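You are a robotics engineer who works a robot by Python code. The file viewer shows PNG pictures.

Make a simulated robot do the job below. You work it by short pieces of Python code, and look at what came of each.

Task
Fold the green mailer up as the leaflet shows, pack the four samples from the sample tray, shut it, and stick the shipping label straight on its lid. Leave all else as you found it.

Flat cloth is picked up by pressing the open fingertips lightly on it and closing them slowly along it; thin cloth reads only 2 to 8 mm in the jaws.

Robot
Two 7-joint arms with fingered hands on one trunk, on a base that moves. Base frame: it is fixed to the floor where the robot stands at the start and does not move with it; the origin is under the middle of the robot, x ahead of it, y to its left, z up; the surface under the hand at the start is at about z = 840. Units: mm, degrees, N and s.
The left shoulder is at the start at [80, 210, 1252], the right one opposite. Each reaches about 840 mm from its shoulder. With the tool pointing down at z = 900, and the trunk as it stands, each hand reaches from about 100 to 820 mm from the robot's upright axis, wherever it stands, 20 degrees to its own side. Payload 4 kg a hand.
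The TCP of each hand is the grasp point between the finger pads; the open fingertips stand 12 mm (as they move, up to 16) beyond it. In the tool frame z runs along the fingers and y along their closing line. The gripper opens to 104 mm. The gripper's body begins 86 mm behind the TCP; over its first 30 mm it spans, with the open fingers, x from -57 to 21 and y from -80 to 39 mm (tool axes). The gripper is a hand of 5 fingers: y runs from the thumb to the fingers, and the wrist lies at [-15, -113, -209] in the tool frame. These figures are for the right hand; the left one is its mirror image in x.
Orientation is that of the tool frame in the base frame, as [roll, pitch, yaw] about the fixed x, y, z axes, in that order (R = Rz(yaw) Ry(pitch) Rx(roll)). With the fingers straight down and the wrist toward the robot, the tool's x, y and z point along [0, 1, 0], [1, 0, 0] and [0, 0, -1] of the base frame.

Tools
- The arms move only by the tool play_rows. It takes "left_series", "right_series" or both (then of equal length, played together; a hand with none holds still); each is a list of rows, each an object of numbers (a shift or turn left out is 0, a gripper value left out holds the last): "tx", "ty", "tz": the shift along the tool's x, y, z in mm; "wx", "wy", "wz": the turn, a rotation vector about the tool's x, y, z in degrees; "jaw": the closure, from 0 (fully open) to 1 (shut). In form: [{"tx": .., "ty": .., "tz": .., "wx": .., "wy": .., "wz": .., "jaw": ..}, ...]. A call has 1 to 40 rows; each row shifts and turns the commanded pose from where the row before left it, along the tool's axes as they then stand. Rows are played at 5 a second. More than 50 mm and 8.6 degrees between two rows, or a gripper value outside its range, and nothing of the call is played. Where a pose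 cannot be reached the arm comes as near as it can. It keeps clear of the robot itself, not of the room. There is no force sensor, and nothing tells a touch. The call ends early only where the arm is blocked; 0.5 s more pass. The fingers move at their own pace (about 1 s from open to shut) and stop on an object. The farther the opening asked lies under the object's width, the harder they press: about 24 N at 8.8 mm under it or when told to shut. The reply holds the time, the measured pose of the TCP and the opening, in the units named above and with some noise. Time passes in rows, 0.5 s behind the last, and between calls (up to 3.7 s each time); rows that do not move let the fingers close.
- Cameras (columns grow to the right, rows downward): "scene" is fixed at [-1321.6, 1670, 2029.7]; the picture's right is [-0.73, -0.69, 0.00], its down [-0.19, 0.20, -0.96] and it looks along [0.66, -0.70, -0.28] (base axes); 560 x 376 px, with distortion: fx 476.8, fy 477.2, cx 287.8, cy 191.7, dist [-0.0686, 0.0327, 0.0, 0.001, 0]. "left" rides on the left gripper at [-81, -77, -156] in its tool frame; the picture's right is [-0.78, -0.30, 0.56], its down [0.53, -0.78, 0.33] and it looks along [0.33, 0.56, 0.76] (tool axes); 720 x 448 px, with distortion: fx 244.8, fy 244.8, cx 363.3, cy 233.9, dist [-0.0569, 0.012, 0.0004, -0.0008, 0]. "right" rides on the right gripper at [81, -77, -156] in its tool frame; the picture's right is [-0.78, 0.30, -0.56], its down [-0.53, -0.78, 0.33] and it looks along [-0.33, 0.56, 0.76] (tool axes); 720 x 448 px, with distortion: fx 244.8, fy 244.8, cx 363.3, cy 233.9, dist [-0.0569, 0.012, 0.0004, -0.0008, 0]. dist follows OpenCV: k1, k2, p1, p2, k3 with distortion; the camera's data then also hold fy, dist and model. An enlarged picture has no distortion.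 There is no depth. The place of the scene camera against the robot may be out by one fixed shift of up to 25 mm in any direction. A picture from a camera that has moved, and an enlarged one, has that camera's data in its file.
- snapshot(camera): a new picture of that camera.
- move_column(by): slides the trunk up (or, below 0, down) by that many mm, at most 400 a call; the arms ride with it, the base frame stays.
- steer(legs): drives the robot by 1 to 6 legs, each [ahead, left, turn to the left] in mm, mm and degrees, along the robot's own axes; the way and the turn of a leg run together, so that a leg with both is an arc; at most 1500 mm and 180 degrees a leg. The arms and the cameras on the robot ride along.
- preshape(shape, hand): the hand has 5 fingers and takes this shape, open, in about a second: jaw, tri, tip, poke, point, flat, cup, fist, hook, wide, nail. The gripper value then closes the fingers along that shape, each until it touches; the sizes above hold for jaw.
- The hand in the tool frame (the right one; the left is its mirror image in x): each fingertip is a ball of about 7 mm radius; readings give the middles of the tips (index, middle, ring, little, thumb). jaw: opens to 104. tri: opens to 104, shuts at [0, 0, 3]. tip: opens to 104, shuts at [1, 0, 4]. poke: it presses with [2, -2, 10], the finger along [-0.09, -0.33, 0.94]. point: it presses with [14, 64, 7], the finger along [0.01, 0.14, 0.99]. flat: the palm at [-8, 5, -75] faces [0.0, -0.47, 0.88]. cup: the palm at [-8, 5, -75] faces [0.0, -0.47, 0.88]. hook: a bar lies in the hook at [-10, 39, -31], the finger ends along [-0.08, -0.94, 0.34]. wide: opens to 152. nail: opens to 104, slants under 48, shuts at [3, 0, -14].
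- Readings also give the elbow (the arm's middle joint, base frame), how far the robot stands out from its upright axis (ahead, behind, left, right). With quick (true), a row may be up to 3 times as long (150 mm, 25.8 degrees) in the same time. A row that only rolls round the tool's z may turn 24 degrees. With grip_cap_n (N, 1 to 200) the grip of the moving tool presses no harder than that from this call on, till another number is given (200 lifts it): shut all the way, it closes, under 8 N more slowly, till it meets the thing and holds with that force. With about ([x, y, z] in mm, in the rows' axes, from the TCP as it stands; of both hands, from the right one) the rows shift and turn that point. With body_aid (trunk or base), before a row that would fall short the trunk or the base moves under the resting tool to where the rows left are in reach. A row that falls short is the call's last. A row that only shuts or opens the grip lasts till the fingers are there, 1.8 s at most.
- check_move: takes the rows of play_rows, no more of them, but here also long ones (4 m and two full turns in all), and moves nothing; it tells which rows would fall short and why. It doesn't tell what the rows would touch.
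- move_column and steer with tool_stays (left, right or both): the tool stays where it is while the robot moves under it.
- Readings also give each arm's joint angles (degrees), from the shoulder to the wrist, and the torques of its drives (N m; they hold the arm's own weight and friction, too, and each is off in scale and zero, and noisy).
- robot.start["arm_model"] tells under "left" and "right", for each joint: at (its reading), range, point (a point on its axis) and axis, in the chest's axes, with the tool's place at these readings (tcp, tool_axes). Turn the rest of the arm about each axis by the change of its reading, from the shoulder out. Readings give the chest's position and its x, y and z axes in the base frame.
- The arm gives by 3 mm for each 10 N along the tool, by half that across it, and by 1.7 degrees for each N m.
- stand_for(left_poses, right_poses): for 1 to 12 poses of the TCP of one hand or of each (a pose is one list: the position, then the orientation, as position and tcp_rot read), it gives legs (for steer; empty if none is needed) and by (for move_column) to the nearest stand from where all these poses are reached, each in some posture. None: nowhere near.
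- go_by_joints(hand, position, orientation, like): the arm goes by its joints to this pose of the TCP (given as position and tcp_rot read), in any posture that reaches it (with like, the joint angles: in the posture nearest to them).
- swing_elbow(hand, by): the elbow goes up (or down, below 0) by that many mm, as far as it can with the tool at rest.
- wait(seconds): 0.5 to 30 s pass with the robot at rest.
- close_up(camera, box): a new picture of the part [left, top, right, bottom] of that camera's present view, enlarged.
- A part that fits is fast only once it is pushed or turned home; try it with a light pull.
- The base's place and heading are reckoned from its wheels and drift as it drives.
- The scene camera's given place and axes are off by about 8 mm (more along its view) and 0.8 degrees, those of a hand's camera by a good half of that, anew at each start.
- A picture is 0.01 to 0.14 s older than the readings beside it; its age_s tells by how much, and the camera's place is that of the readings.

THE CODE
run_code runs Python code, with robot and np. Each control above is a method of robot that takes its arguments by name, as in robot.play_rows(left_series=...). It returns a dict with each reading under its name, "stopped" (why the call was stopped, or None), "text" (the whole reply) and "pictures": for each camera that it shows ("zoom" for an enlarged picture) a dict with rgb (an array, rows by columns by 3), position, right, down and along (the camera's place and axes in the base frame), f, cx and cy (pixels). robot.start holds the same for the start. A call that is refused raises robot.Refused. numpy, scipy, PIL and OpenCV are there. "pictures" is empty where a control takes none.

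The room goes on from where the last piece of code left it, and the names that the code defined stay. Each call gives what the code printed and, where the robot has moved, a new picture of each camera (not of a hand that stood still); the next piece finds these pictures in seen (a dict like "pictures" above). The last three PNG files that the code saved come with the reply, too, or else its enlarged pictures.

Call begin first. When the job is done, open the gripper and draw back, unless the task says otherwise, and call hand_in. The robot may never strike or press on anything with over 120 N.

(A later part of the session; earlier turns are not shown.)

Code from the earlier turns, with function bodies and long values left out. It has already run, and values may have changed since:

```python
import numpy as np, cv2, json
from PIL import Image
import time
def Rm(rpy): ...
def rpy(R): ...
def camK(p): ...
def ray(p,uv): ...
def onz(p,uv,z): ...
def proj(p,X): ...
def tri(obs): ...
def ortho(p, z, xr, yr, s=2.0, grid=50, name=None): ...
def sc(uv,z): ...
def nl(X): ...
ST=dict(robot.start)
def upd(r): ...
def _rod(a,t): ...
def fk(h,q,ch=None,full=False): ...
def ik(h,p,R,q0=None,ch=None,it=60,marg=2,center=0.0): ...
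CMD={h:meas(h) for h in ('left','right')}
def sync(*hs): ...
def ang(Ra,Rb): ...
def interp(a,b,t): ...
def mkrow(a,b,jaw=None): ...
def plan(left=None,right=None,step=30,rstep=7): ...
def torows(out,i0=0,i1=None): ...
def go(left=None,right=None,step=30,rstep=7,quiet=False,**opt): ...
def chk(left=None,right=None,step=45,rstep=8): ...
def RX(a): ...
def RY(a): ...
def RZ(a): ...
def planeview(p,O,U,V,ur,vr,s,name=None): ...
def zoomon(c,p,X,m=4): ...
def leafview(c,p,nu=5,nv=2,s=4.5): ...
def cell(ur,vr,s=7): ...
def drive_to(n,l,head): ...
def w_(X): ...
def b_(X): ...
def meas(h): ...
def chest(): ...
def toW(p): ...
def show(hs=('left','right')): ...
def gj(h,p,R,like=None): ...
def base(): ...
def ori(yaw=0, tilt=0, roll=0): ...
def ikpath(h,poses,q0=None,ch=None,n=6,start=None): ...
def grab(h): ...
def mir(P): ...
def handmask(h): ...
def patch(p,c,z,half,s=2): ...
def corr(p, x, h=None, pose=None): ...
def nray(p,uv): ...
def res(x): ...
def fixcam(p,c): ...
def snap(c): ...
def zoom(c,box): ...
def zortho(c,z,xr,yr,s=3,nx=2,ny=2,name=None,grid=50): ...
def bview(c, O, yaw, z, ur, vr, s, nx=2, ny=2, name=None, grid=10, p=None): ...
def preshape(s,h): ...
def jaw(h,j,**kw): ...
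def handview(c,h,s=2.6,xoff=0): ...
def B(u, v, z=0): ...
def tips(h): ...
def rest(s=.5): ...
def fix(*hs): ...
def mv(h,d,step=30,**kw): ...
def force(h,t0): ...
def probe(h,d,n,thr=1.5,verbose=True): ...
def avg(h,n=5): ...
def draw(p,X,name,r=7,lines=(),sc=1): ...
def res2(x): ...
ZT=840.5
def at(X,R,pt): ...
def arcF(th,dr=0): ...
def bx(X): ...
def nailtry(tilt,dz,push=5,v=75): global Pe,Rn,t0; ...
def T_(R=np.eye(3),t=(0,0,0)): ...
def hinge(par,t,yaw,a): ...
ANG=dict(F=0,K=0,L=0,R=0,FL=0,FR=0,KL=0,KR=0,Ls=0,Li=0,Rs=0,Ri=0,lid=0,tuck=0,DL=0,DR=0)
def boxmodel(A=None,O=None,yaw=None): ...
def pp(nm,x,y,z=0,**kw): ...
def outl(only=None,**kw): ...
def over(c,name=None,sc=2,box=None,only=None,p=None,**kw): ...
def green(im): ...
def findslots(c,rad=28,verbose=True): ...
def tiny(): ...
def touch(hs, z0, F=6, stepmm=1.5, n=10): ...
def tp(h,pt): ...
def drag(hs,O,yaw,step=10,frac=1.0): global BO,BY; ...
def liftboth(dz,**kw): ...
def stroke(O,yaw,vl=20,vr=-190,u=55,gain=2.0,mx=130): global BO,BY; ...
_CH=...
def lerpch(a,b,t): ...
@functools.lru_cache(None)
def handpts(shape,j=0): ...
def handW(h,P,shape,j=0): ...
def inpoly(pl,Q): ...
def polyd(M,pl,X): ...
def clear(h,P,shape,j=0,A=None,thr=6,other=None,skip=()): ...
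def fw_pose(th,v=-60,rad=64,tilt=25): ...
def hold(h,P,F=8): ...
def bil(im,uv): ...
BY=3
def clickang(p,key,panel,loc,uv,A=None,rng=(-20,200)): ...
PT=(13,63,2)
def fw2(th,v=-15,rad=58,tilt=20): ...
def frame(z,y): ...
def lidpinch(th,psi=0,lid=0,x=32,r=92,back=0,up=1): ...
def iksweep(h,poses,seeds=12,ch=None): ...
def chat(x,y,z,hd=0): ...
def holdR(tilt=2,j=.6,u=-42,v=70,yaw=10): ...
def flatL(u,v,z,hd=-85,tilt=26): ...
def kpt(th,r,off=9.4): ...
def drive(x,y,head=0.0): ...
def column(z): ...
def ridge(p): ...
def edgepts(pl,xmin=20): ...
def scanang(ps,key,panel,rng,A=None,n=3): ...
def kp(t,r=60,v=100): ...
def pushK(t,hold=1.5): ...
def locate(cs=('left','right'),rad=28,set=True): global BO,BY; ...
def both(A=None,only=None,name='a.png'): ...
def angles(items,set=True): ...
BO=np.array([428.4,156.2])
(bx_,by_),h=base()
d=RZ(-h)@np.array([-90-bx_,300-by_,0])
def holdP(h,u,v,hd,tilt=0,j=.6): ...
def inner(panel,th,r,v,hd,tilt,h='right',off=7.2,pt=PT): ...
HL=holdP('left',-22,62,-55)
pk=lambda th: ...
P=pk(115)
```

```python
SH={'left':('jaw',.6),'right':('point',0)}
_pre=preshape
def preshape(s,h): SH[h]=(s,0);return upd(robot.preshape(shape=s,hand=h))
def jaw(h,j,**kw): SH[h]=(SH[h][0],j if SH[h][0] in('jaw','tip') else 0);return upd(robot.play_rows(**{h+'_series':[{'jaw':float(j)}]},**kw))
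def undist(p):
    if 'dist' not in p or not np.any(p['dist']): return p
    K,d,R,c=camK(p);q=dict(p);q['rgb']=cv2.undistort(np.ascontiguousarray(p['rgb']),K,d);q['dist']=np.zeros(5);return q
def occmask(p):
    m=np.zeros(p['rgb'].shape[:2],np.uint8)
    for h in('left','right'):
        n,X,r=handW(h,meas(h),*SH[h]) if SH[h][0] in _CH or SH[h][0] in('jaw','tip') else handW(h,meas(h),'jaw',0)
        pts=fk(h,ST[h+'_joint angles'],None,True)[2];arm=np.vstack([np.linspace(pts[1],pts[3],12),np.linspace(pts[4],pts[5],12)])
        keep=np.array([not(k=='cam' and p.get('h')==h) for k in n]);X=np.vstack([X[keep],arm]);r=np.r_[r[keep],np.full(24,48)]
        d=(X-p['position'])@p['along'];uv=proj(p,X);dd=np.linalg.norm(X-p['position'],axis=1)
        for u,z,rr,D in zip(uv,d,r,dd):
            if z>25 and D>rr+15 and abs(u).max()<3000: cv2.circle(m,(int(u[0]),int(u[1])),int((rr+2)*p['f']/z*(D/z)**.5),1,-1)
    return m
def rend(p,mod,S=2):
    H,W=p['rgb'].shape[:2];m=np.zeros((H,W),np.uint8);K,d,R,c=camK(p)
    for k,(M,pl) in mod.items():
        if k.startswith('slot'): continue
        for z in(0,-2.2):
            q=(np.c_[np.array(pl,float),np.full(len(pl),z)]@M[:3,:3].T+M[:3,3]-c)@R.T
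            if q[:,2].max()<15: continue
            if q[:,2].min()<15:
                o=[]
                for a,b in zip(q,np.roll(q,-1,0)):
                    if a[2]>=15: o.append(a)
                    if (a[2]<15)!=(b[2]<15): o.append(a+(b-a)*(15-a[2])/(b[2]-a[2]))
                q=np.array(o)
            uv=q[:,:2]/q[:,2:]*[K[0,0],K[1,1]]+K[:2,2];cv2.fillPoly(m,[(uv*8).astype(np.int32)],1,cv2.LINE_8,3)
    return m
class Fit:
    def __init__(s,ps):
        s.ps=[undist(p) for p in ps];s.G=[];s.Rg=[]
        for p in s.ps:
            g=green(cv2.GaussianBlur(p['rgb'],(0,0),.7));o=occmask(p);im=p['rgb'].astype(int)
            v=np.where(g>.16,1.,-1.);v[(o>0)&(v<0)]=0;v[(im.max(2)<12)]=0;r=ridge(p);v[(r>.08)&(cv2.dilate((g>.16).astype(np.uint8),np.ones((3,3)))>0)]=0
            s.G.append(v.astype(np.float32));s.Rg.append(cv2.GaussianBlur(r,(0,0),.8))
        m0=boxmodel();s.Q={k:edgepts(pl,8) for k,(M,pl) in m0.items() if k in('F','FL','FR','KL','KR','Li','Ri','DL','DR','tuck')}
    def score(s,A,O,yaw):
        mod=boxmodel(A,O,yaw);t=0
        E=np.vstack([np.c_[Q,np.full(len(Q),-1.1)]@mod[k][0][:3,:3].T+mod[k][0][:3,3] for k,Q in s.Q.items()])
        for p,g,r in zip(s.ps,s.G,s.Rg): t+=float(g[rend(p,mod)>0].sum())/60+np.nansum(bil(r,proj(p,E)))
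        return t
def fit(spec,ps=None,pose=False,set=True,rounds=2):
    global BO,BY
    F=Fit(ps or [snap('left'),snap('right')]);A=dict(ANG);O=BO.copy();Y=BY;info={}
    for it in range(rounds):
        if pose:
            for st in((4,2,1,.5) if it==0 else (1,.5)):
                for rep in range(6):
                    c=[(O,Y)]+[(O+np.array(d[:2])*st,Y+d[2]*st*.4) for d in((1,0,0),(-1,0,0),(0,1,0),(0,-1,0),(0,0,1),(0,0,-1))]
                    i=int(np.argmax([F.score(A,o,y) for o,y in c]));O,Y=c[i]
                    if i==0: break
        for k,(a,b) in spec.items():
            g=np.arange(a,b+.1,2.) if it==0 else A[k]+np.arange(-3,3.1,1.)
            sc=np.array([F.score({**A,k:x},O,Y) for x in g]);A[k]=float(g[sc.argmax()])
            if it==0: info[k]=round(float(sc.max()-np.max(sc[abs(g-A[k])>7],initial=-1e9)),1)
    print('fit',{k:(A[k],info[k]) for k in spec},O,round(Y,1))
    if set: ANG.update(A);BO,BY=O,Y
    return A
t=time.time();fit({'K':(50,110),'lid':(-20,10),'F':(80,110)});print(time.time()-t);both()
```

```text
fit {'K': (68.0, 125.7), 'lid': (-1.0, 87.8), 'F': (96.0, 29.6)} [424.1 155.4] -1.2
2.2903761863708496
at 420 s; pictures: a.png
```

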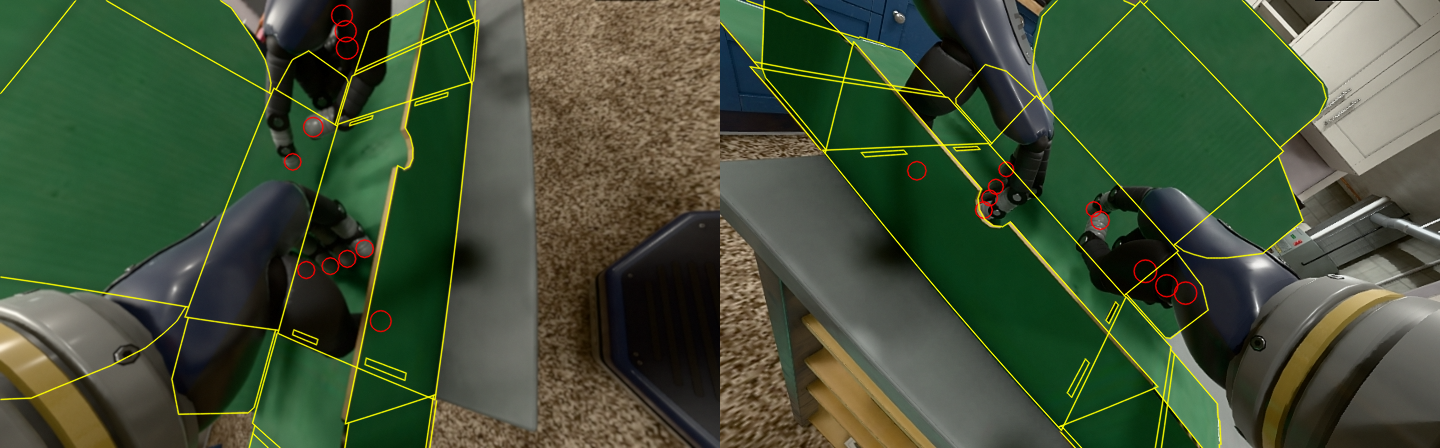

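```python
mv('right',[-30,-10,45],quiet=True);preshape('poke','right');rest()
PK=(2,1.4,2.7)
pf=lambda th:inner('F',th,64,-45,25,0,pt=PK)
for th in(108,90,75): print(clear('right',pf(th),'poke',A={'F':min(th,96)},thr=10,other=('left',HL,'jaw',.6)))
P=pf(110);go(right=[(P[0]+[0,0,40],P[1]),P],quiet=True);fix('right')
def fpush(th):
    go(right=[pf(th)],step=4,quiet=True);rest(.5);a=scanang([snap('left'),snap('right')],'F','F',(60,120))[0]
    go(right=[pf(108)],step=4,quiet=True);rest(.5);b=scanang([snap('left'),snap('right')],'F','F',(60,120))[0];print(th,a,b);ANG['F']=b[1];return b[1]
for th in(84,79,75,71):
    if fpush(th)<=90.5: break
tiny()
```

```text
F:thumb2:-0
F:index3:0
F:index3:0
84 (30.5, 85.0) (40.1, 86.5)
at 430 s; pictures: scene, right
```

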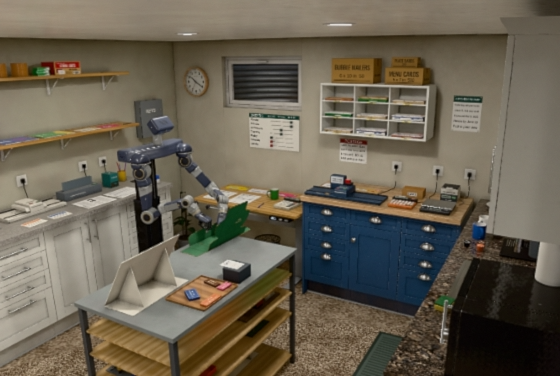

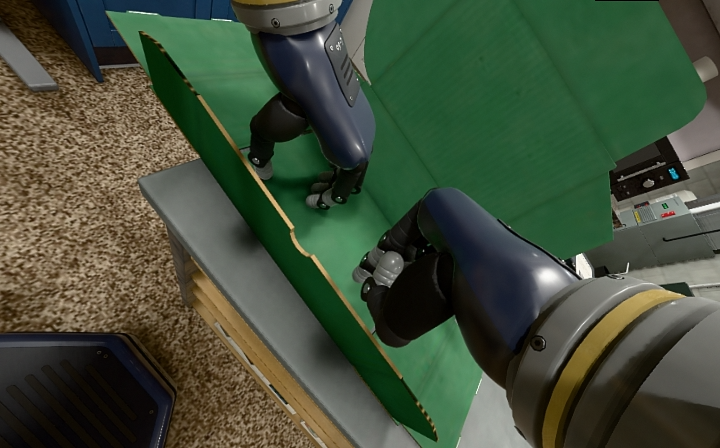

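```python
go(right=(CMD['right'][0]+[0,0,60],CMD['right'][1]),quiet=True)
go(right=at(B(0,-235,120),ori(70,20),PT),quiet=True);preshape('point','right')
def earpose(k,a,hd,tilt=25,x=50,y=30,A=None,off=-9.4):
    s={'FL':-1,'FR':1,'KL':1,'KR':-1}[k];h='left' if k[1]=='L' else 'right';sg=1 if h=='right' else -1
    return at(pp(k,x,-s*y,off,A={**(A or {}),k:a}),ori(BY+sg*hd,tilt),tp(h,PT))
def wallback(th,v=-108,r=45,hd=100,tilt=32): return at(pp('K',r,v,-9.4,A={'K':th}),ori(BY+hd,tilt),PT)
for th in(55,68,80,92): P=wallback(th);print('K',th,clear('right',P,'point',A={'K':max(th,68)},thr=8),ik('right',*P))
EK=[(-15,100),(0,100),(20,100),(45,98),(70,88),(90,75),(110,62),(130,50)]
EF=[(-15,45),(0,45),(20,50),(45,60),(70,72),(90,82),(110,88),(130,92)]
for k,E in(('KR',EK),('FR',EF)):
    for a,hd in E:
        P=earpose(k,a,hd,A={'K':90});print(k,a,clear('right',P,'point',A={'K':90,k:max(a,0)},thr=8,other=('left',HL,'jaw',.6)),ik('right',*P)[1].__round__(1))
```

```text
K 55 KR:index1:5 (array([  13.7,   59.6,   15.4,    4. ,   45.1,  -84.1, -126.2]), 73.3548654396294)
K 68 K:index2:-1 KR:index1:-4 DR:index1:5 (array([  14. ,   59.8,   15.8,    4. ,   44.6,  -85.8, -125.9]), 66.88202333297686)
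K 80 K:index3:0 KR:thumb3:0 (array([  14.2,   59.9,   16.1,    4. ,   44.1,  -87.3, -125.8]), 60.80825681431745)
K 92 K:index3:0 KR:thumb3:2 (array([  14.5,   59.7,   16.5,    4. ,   43.7,  -88.7, -125.8]), 54.907988853365104)
KR -15  63.5
KR 0 KR:index3:0 57.3
KR 20 KR:index3:0 47.7
KR 45 KR:index3:0 31.1
KR 70 KR:index3:0 0.1
KR 90 KR:index3:0 0.0
KR 110 KR:index3:0 0.1
KR 130 KR:index3:0 0.1
FR -15  0.1
FR 0 FR:index3:0 0.0
FR 20 FR:index3:0 0.0
FR 45 FR:index3:0 0.0
FR 70 FR:index3:0 0.0
FR 90 FR:index3:0 0.0
FR 110 FR:index3:0 0.0
FR 130 FR:index3:0 0.0
at 435 s; pictures: scene, right
```

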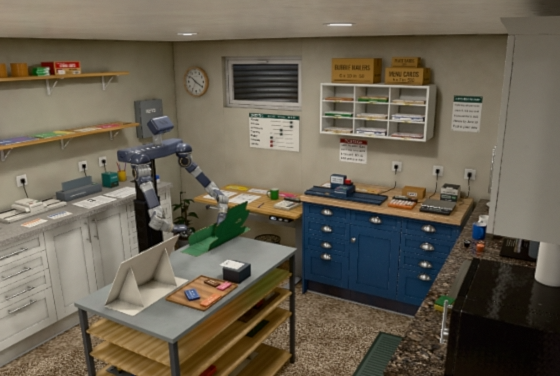

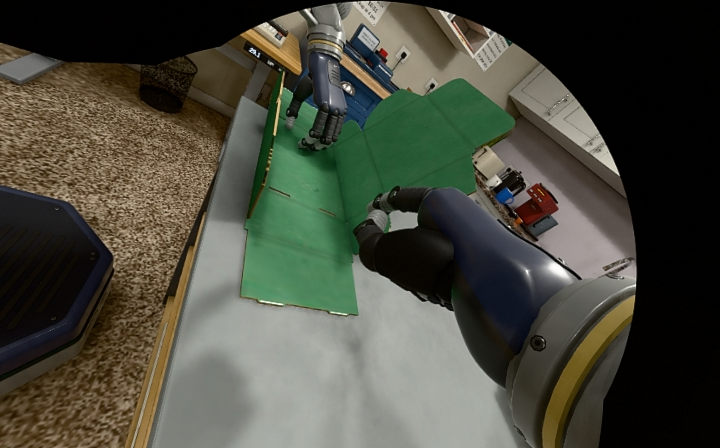

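```python
mv('left',[0,0,22],quiet=True)
r=upd(robot.steer(legs=[[110,0,0]],tool_stays='both'));print(r['stopped'],base());sync();show()
locate(rad=15)
HL=holdP('left',-15,55,-55)
go(left=(HL[0]+[0,0,7],HL[1]),quiet=True);touch(('left',),0,12,stepmm=2)
for th in(55,92): P=wallback(th);print(ik('right',*P))
for a,hd in EK[:2]+EK[-1:]: print(ik('right',*earpose('KR',a,hd,A={'K':90})))
```

```text
None (array([ 20.3, 158.4]), 0.19999999999998863)
left p [404.2 215.6 868.1] rel [ -0.2  -0.3 -56.5] err [0. 0. 0.] 0.0 w 43.5 q [  72.   28. -107.  104.   40.  -59.  -21.]
right p [ 411.8 -142.7  940.9] rel [  0.1 -20.1  69.8] err [0. 0. 0.] 0.0 w 0.0 q [  52.   20.   -9.   83.   63. -116.  -91.]
too few [(array([  40.5, -114.6]), array([464. ,  41.6]))]
left F 15.1 cmd z 846.5 tips z [11.2 12.2 14.4 27.6 11.6]
(array([  18.2,   55.2,  -18.6,    4. ,   76.4,  -95.5, -128.8]), 15.891796564147471)
(array([  19.9,   52.4,  -18.1,    9.4,   75.5, -100.1, -126.2]), 0.009171681469634178)
(array([  23.1,   57.6,  -19.2,    4. ,   69.1,  -98.1, -130. ]), 6.236150641429176)
(array([  24. ,   57. ,  -18.9,    4. ,   68.2,  -99.6, -130.7]), 0.5674897235567395)
(array([ 42.2, -10.3, -15.7,  92.8,  60. , -73.3, -89.4]), 0.028527127499373604)
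at 445 s; pictures: scene, left, 771_zoom.png, 772_zoom.png, 773_zoom.png
```

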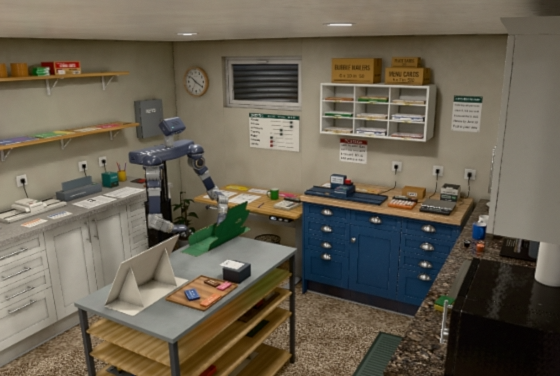

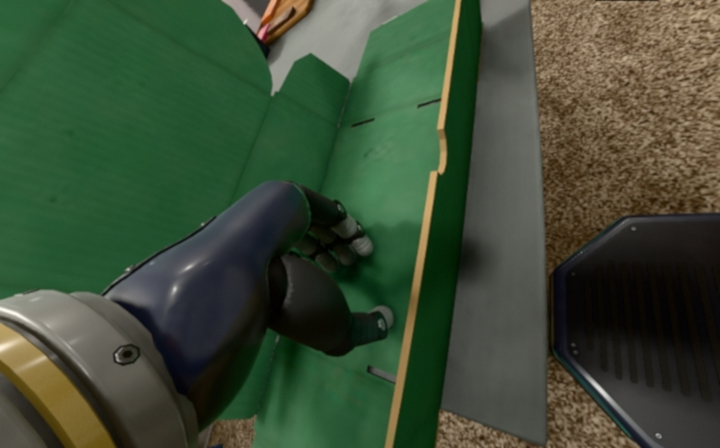

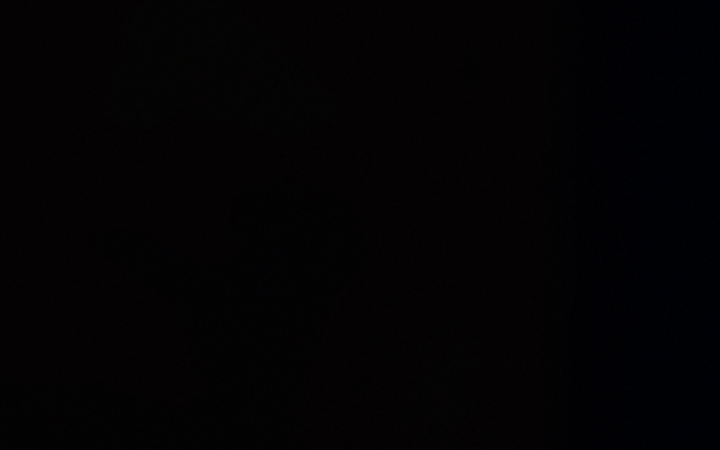

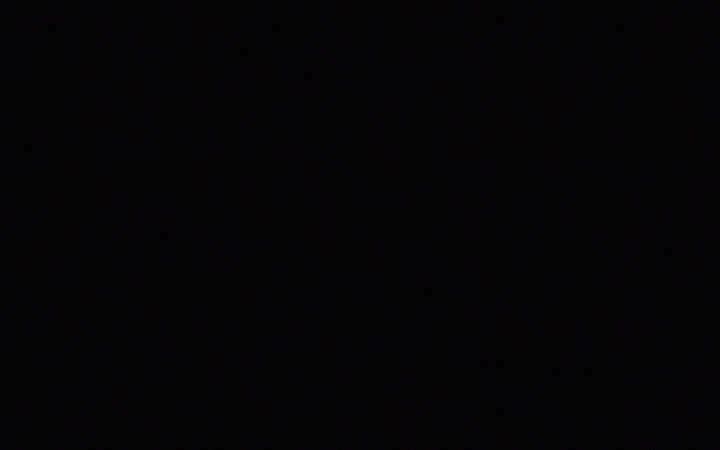

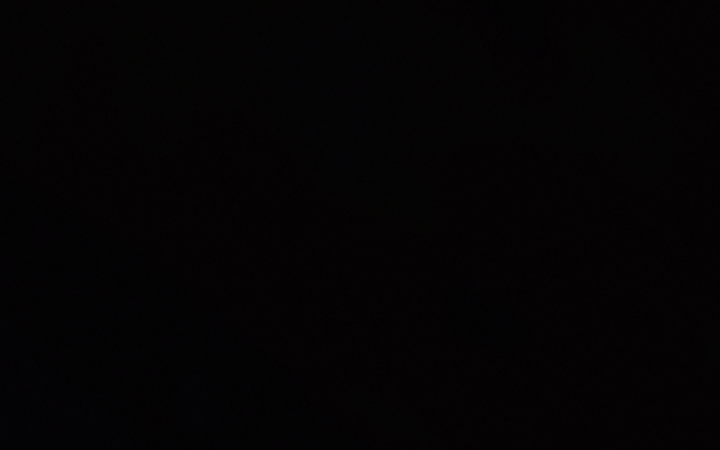

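```python
mv('left',[0,0,20],quiet=True)
r=upd(robot.move_column(by=-50,tool_stays='both'));sync()
r=upd(robot.swing_elbow(hand='right',by=90));print(r['stopped'],ST['right_joint angles']);sync()
go(left=(HL[0]+[0,0,7],HL[1]),quiet=True);touch(('left',),0,12,stepmm=2)
Rw=ori(BY+100,32)
P=wallback(55)
r=go(right=[at(B(60,-225,70),ori(BY+85,30),PT),at(B(125,-220,42),Rw,PT),P],step=20)
if not r['bad']:
    fix('right');go(right=[wallback(t) for t in(68,80,90)],step=5);rest(.5)
    fit({'K':(60,110),'lid':(-10,10)})
both()
```

```text
None [93.5, 50.5, -81.9, 89.0, 106.1, -84.0, -79.3]
left F 18.3 cmd z 846.5 tips z [10.8 12.2 14.5 27.7 10.4]
!! STOP None | 
right p [ 536.7 -121.5  863.4] rel [  0.2 -31.2  93. ] err [ -16.3 -114.6   20.9] 5.7 w 0.0 q [  33.   63.  -67.    4.  121. -106. -127.]
at 457 s; pictures: scene, right, a.png
```

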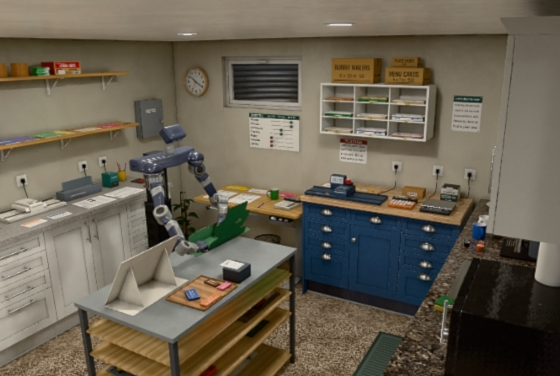

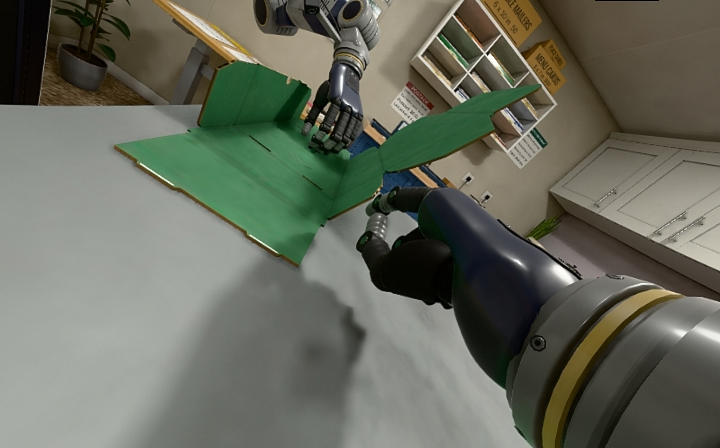

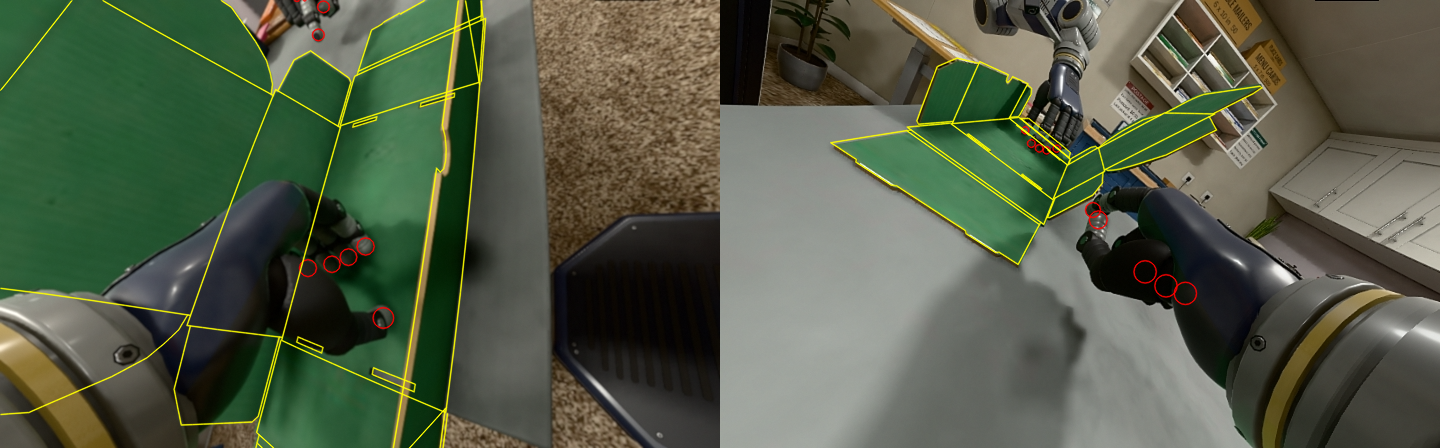

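```python
mv('left',[0,0,20],quiet=True)
r=upd(robot.steer(legs=[[10,-80,0]],tool_stays='both'));print(r['stopped'],base());sync()
go(left=(HL[0]+[0,0,7],HL[1]),quiet=True);touch(('left',),0,10,stepmm=2)
def wallback(th,v=-108,r=45,hd=97,tilt=30): return at(pp('K',r,v,-9.4,A={'K':th}),ori(BY+hd,tilt),PT)
P=wallback(55);print(ik('right',*P))
r=go(right=[at(B(113,-195,40),ori(BY+94,30),PT),P],step=15)
if not r['bad']:
    fix('right');go(right=[wallback(t) for t in(68,80,90)],step=5);rest(.5)
    fit({'K':(60,110),'lid':(-10,10)})
both()
```

```text
None (array([25.7, 78.1]), 0.29999999999998295)
left F 10.9 cmd z 850.5 tips z [12.1 11.1 15.2 28.3 11.8]
(array([  29.3,   52. ,  -70.6,   36.5,  120.9,  -80.8, -107.9]), 0.007758594534878084)
right p [549.5  -8.9 844.7] rel [  0.  -30.1  95.9] err [-0.9  0.   0.3] 0.2 w 0.0 q [  30.   52.  -70.   37.  120.  -81. -108.]
right p [527.2  -9.5 857.9] rel [  0.1 -30.1  95.6] err [ 1. -1. -0.] 0.2 w 96.1 q [  37.   49.  -72.   48.  117.  -80. -102.]
fit {'K': (88.0, 190.4), 'lid': (0.0, 88.0)} [424.1 155.4] -1.2
at 469 s; pictures: scene, right, a.png
```

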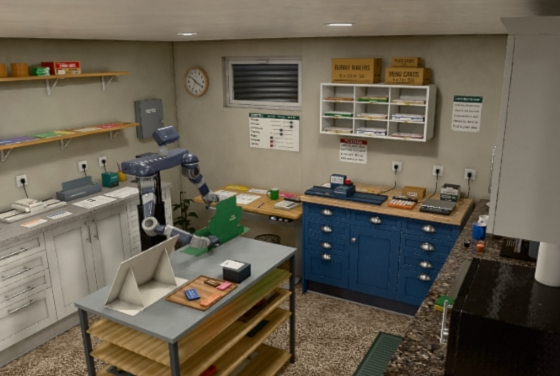

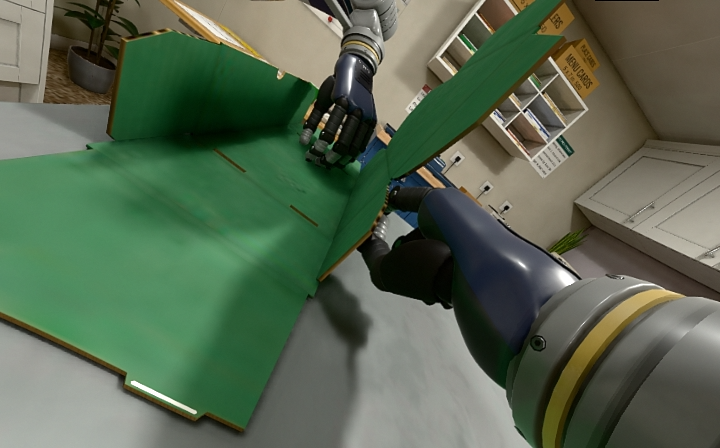

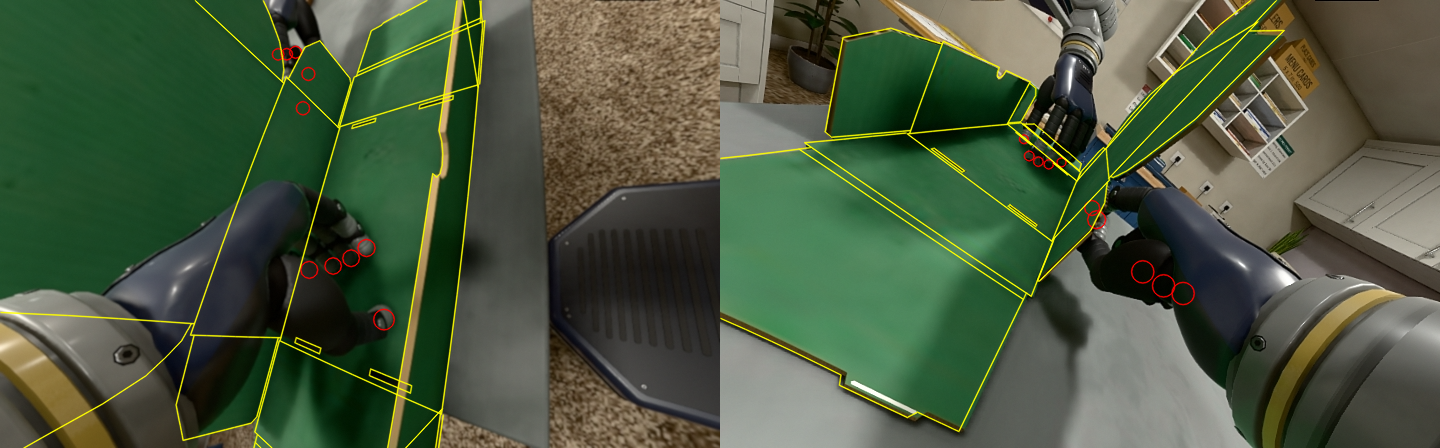

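```python
def foldear(k,E,first=None,amax=None,back=65):
    h='left' if k[1]=='L' else 'right';aa=[a for a,_ in E];hh=[b for _,b in E]
    ep=lambda a:earpose(k,a,np.interp(a,aa,hh))
    amax=amax or aa[-1];a0=aa[0] if first is None else first
    r=go(**{h:[ep(a) for a in list(np.arange(a0,amax-3,12))+[amax]]},step=7,quiet=True)
    if r['bad']: return
    rest(.7);fit({k:(100,150),k[0]:(80,110)},set=False)
    r=go(**{h:[ep(a) for a in list(np.arange(amax-12,back,-12))+[back]]},step=9,quiet=True);rest(.5)
    fit({k[0]:(75,110),k:(60,120)})
go(right=[earpose('KR',-12,97)],step=10,quiet=True)
EK=[(-12,97),(20,97),(45,96),(70,88),(90,75),(110,62),(134,50)]
foldear('KR',EK);both()
```

```text
fit {'KR': (131.0, 4.0), 'K': (77.0, 79.7)} [424.1 155.4] -1.2
fit {'K': (77.0, 210.4), 'KR': (90.0, 4.3)} [424.1 155.4] -1.2
at 482 s; pictures: scene, right, a.png
```

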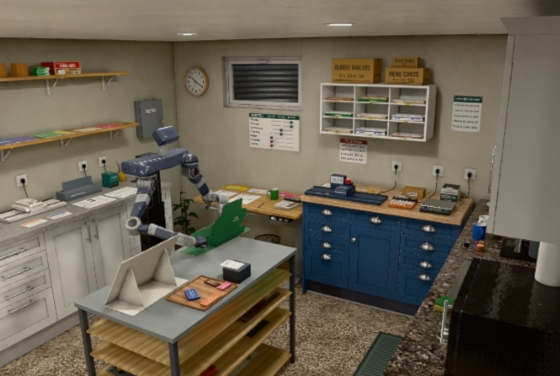

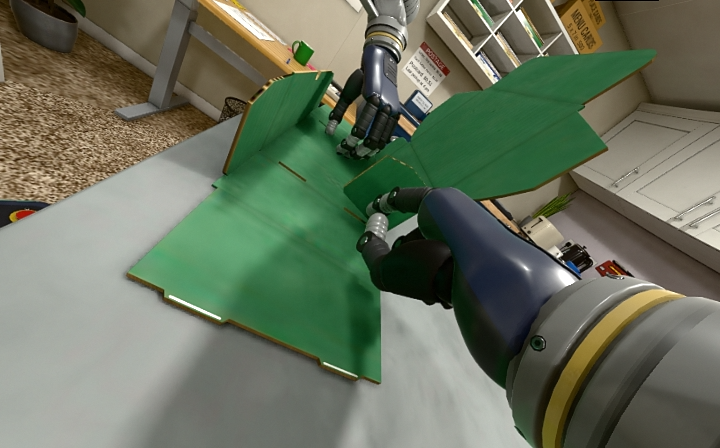

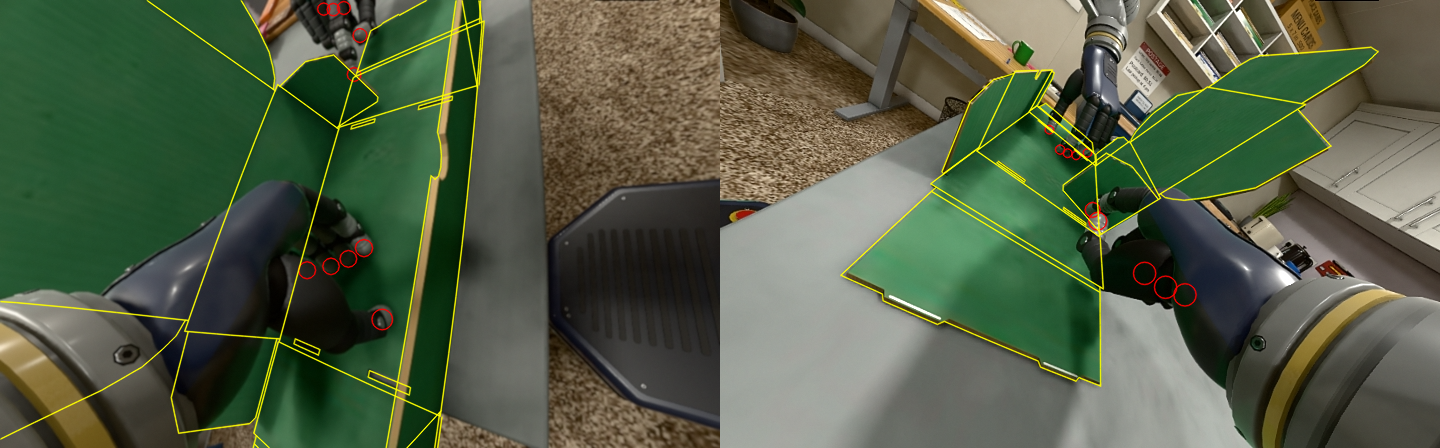

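```python
EF=[(-15,48),(20,52),(45,60),(70,72),(90,82),(110,88),(136,92)]
r=go(right=[at(B(20,-220,45),ori(BY+80,25),PT),at(B(-100,-218,45),ori(BY+55,25),PT),earpose('FR',-15,48)],step=20)
if not r['bad']:
    fix('right');foldear('FR',EF)
both()
```

```text
right p [290.5 -55.6 849.3] rel [ -0.1 -24.8  46.6] err [0.6 1.8 2.8] 0.3 w 0.0 q [ 16. -42.  13. 118.  73. -70. -94.]
fit {'FR': (121.0, 0.3), 'F': (111.0, 5.0)} [424.1 155.4] -1.2
fit {'F': (112.0, 1.5), 'FR': (101.0, 0.6)} [424.1 155.4] -1.2
at 499 s; pictures: scene, right, a.png
```

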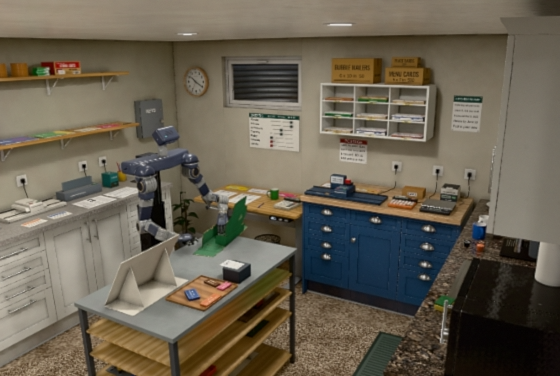

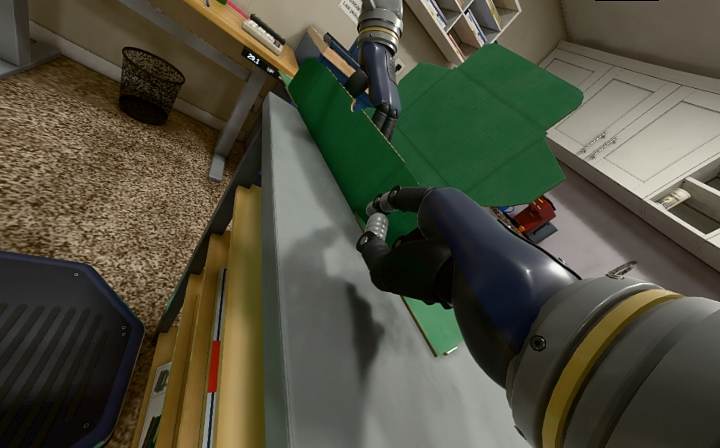

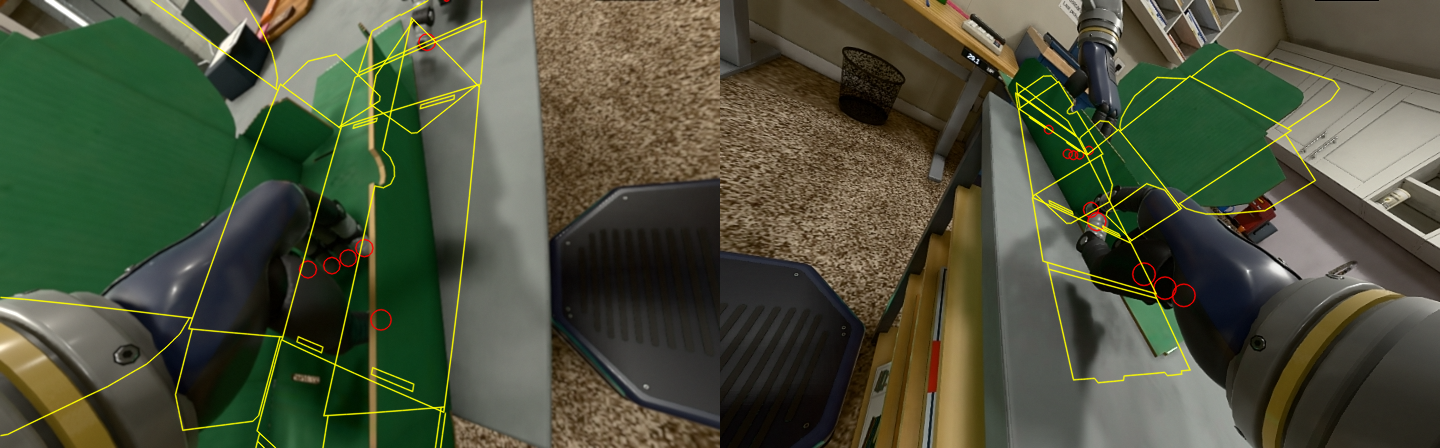

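```python
go(right=[(CMD['right'][0]+[-40,-20,30],CMD['right'][1]),([360,-40,1010],ori(35,12))],quiet=True)
ANG.update(F=90,FR=15,K=77,KR=90);BY=15;BO=np.array([440.,155.])
fit({'K':(60,100),'F':(70,110),'FR':(-10,100),'KR':(60,120)},pose=True,rounds=3);locate(rad=15);both()
```

```text
fit {'K': (78.0, 71.9), 'F': (93.0, 36.5), 'FR': (87.0, 3.6), 'KR': (90.0, 9.8)} [449. 175.] 12.8
pose [463.2 178.2] 12.83 n 2 res [0. 0.] [(-1, 1), (-1, -1)]
at 501 s; pictures: scene, right, a.png
```

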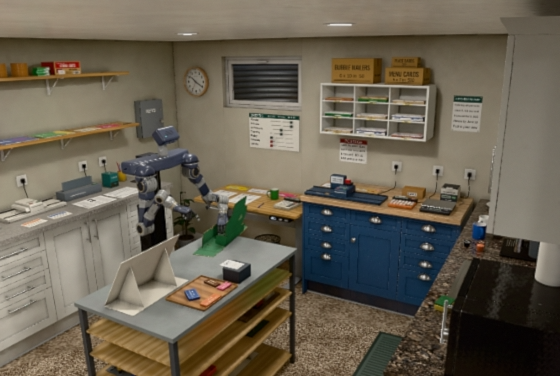

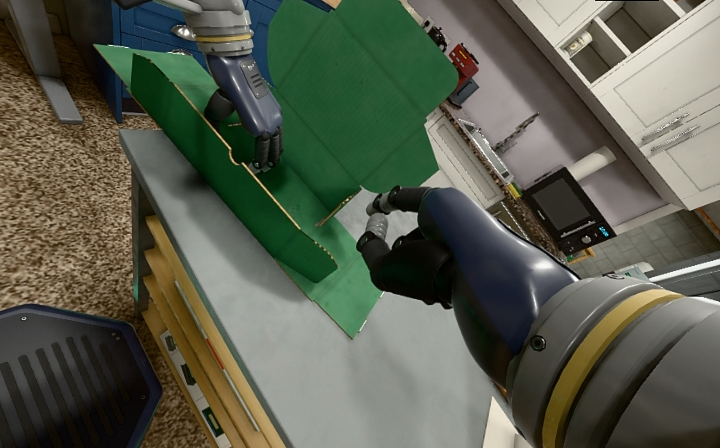

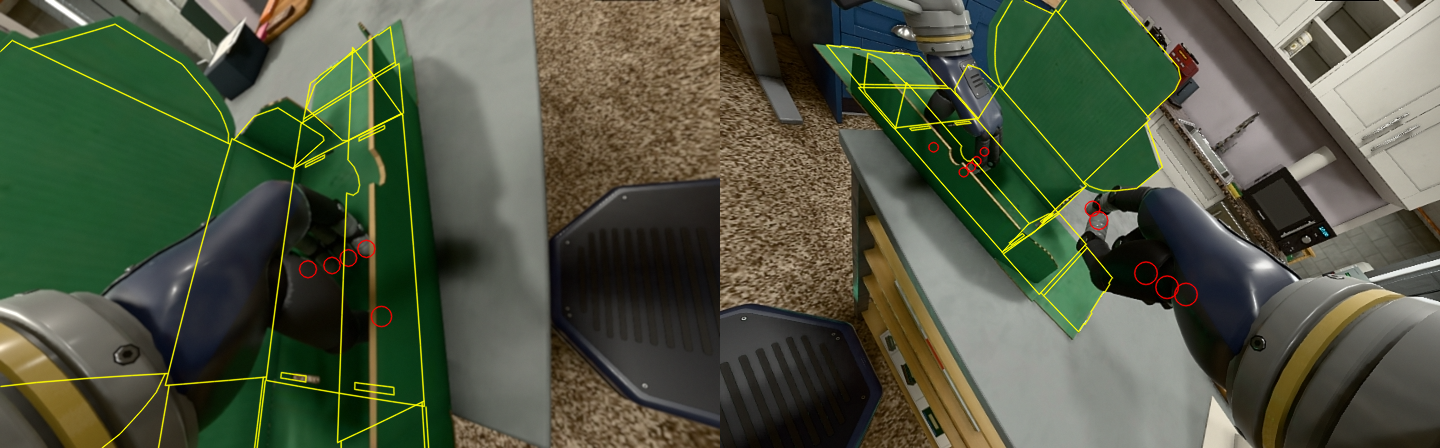

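```python
def findslots(c,rad=28):
    p=snap(c);out=[]
    for su in(1,-1):
        for sv in(1,-1):
            X=B(40.5*su,114.6*sv,2.2);uv=proj(p,X)[0]
            if not(8<uv[0]<712 and 8<uv[1]<440): continue
            R=RZ(BY);z=zoomon(c,p,[X+R@np.array([a,b,0]) for a in(-rad-16,rad+16) for b in(-rad,rad)])
            im=planeview(z,X,R[:,0],R[:,1],(-rad-16,rad+16),(-rad,rad),4);g=cv2.GaussianBlur(green(im),(0,0),1)
            n,lab,st,cen=cv2.connectedComponentsWithStats((g<.5*np.percentile(g,70)).astype(np.uint8));best=None
            for k in range(1,n):
                x0,y0,w0,h0,_=st[k]
                if x0==0 or y0==0 or x0+w0==g.shape[1] or y0+h0==g.shape[0] or h0>w0*.6: continue
                (cx,cy),(w,h),a=cv2.minAreaRect(np.argwhere(lab==k)[:,::-1].astype(np.float32));L,Wd=max(w,h)/4,min(w,h)/4
                if 29<L<34 and 3<Wd<6.5:
                    q=X+R@np.array([(cx+.5)/4-rad-16,rad-(cy+.5)/4,0])
                    if best is None or np.linalg.norm(q-X)<np.linalg.norm(best-X): best=q
            if best is not None: out.append((np.array([40.5*su,114.6*sv]),best[:2]))
    tiny();return out
BO=np.array([449.,175.]);ANG['FR']=20
fit({'FR':(-10,50),'K':(60,100),'F':(70,110),'KR':(60,120)},pose=True,rounds=3);both()
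```

```text
fit {'FR': (18.0, 4.2), 'K': (78.0, 74.7), 'F': (92.0, 34.8), 'KR': (90.0, 11.3)} [449.5 175. ] 12.8
at 501 s; pictures: a.png
```

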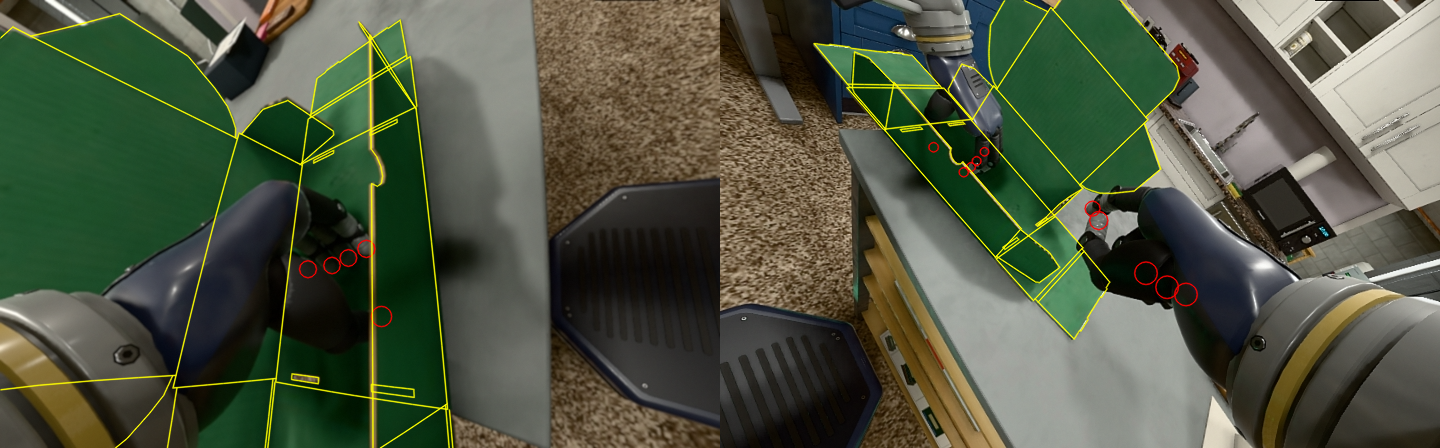

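```python
def press(h,P,depth=13,j=None,lift=22):
    # put the fingertips on the base and aim 'depth' mm below first contact
    if j is not None: jaw(h,j)
    go(quiet=True,step=15,**{h:(P[0]+[0,0,10],P[1])});fix(h)
    go(quiet=True,step=4,**{h:(P[0]+[0,0,2-depth],P[1])});print(h,'hold lag',round(meas(h)[0][2]-CMD[h][0][2],1),'tips z',tips(h)[:,2]-ZT)
mv('left',[0,0,20],quiet=True);mv('left',RZ(BY)@np.array([15,0,0]),quiet=True)
HL=holdP('left',-8,5,-72,j=.3)
print(clear('left',HL,'jaw',.3,thr=10,A={'FR':136}))
for a,hd in EF: print(a,clear('right',earpose('FR',a,hd),'point',A={'FR':max(a,18)},thr=8,other=('left',HL,'jaw',.3)))
go(left=(HL[0]+[0,0,18],HL[1]),step=15,quiet=True);press('left',HL,15,j=.3)
r=go(right=[(earpose('FR',0,48)[0]+[-15,-15,70],earpose('FR',0,48)[1]),earpose('FR',0,48)],step=20);fix('right')
go(right=[earpose('FR',a,np.interp(a,*zip(*EF))) for a in(15,30,45,60)],step=6);show(['left'])
fit({'FR':(10,90),'F':(70,110)},pose=True);both()
```

```text
base:index3:0 TABLE:index3:2
-15 
20 FR:index3:0
45 FR:index3:0
70 FR:index3:0
90 FR:index3:0
110 FR:index3:0
136 FR:index3:0 KR:ring1:2
left hold lag 13.5 tips z [10.  10.7 13.6 27.1 11.1]
right p [387.3 -66.2 848.1] rel [ -0.1 -25.1  60.7] err [ 0.2 -1.6 -0.1] 0.2 w 96.0 q [  8. -11.  18. 102.  65. -87. -86.]
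right p [449.3 -40.3 844.2] rel [ -0.  -25.2  80.6] err [-0.5 -0.4 -2.3] 0.6 w 0.0 q [   5.   12.   15.   81.   59. -100.  -93.]
left p [439.5 175.8 854.1] rel [  0.3  -0.5 -59.1] err [-1.1 -2.3 13.6] 0.6 w 73.6 q [ 68.  35. -95. 103.  52. -64. -28.]
fit {'FR': (16.0, 0.3), 'F': (91.0, 8.5)} [450.5 177. ] 12.4
at 516 s; pictures: scene, right, left, a.png
```

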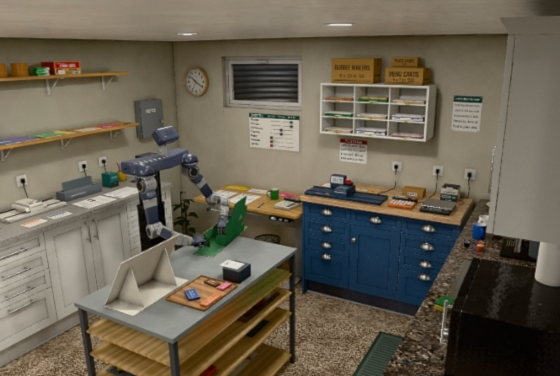

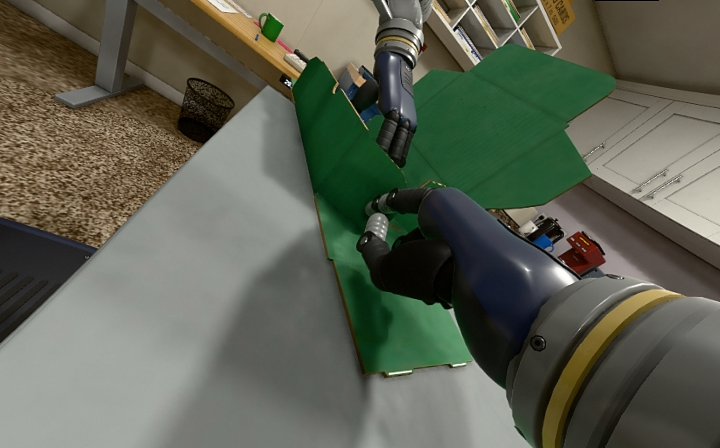

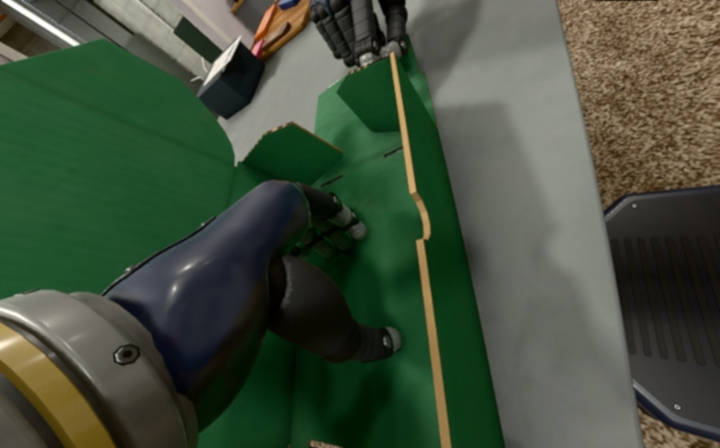

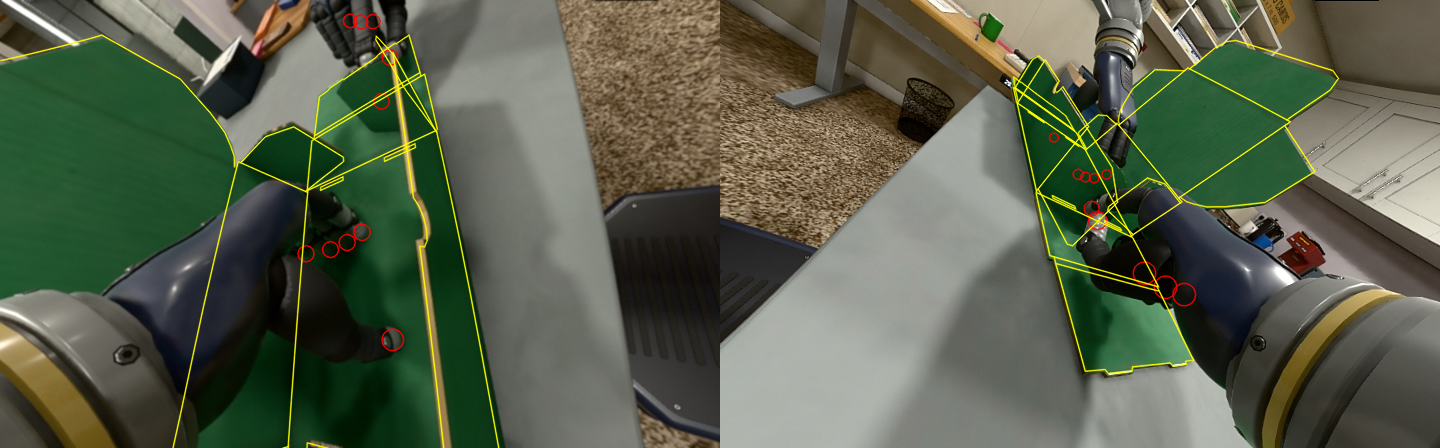

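```python
class Fit:
    def __init__(s,ps):
        s.ps=[undist(p) for p in ps];s.G=[];s.Rg=[];s.gx=[];s.gy=[]
        for p in s.ps:
            g=green(cv2.GaussianBlur(p['rgb'],(0,0),.7));o=occmask(p);im=p['rgb'].astype(int)
            v=np.where(g>.16,1.,-1.);v[(o>0)&(v<0)]=0;v[(im.max(2)<12)]=0;r=ridge(p);near=cv2.dilate((g>.16).astype(np.uint8),np.ones((5,5)))>0;v[(r>.08)&near]=0
            s.G.append(v.astype(np.float32));s.Rg.append(cv2.GaussianBlur(r*near,(0,0),.8))
            L=cv2.GaussianBlur(np.log(p['rgb'].astype(np.float32).sum(2)+30),(0,0),1.);w=(near&(cv2.erode(o,np.ones((5,5)))==0)).astype(np.float32)
            s.gx.append(cv2.Sobel(L,cv2.CV_32F,1,0)/8*w);s.gy.append(cv2.Sobel(L,cv2.CV_32F,0,1)/8*w)
        s.Q={}
        for k,(M,pl) in boxmodel().items():
            if k in('F','FL','FR','KL','KR','Li','Ri','L','R','DL','DR','tuck'):
                pl=np.array(pl,float);Q=[];T=[]
                for a,b in zip(pl[:-1],pl[1:]):
                    n=max(1,int(np.linalg.norm(b-a)/3));t=(np.arange(n)+.5)/n;q=a+(b-a)*t[:,None];m=q[:,0]>8
                    if k in('L','R') and a[0]==b[0]: continue
                    Q.append(q[m]);T.append((q+(b-a)/np.linalg.norm(b-a))[m])
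                s.Q[k]=(np.vstack(Q),np.vstack(T))
    def score(s,A,O,yaw):
        mod=boxmodel(A,O,yaw);t=0
        E,E2=[np.vstack([np.c_[Q[i],np.full(len(Q[i]),-1.1)]@mod[k][0][:3,:3].T+mod[k][0][:3,3] for k,Q in s.Q.items()]) for i in(0,1)]
        for p,g,r,gx,gy in zip(s.ps,s.G,s.Rg,s.gx,s.gy):
            uv=proj(p,E);d=proj(p,E2)-uv;d/=np.linalg.norm(d,axis=1)[:,None]+1e-9
            a,b=bil(gx,uv),bil(gy,uv);e=np.clip(abs(a*d[:,1]-b*d[:,0])-1.5*abs(a*d[:,0]+b*d[:,1]),0,.05)
            t+=float(g[rend(p,mod)>0].sum())/60+np.nansum(bil(r,uv))+4*np.nansum(e)
        return t
fit({'FR':(10,90)})
foldear('FR',EF,first=66,amax=137);both()
```

```text
fit {'FR': (60.0, 1.9)} [450.5 177. ] 12.4
fit {'FR': (137.0, 4.0), 'F': (89.0, 36.9)} [450.5 177. ] 12.4
fit {'F': (87.0, 40.1), 'FR': (98.0, 1.3)} [450.5 177. ] 12.4
at 524 s; pictures: scene, right, a.png
```

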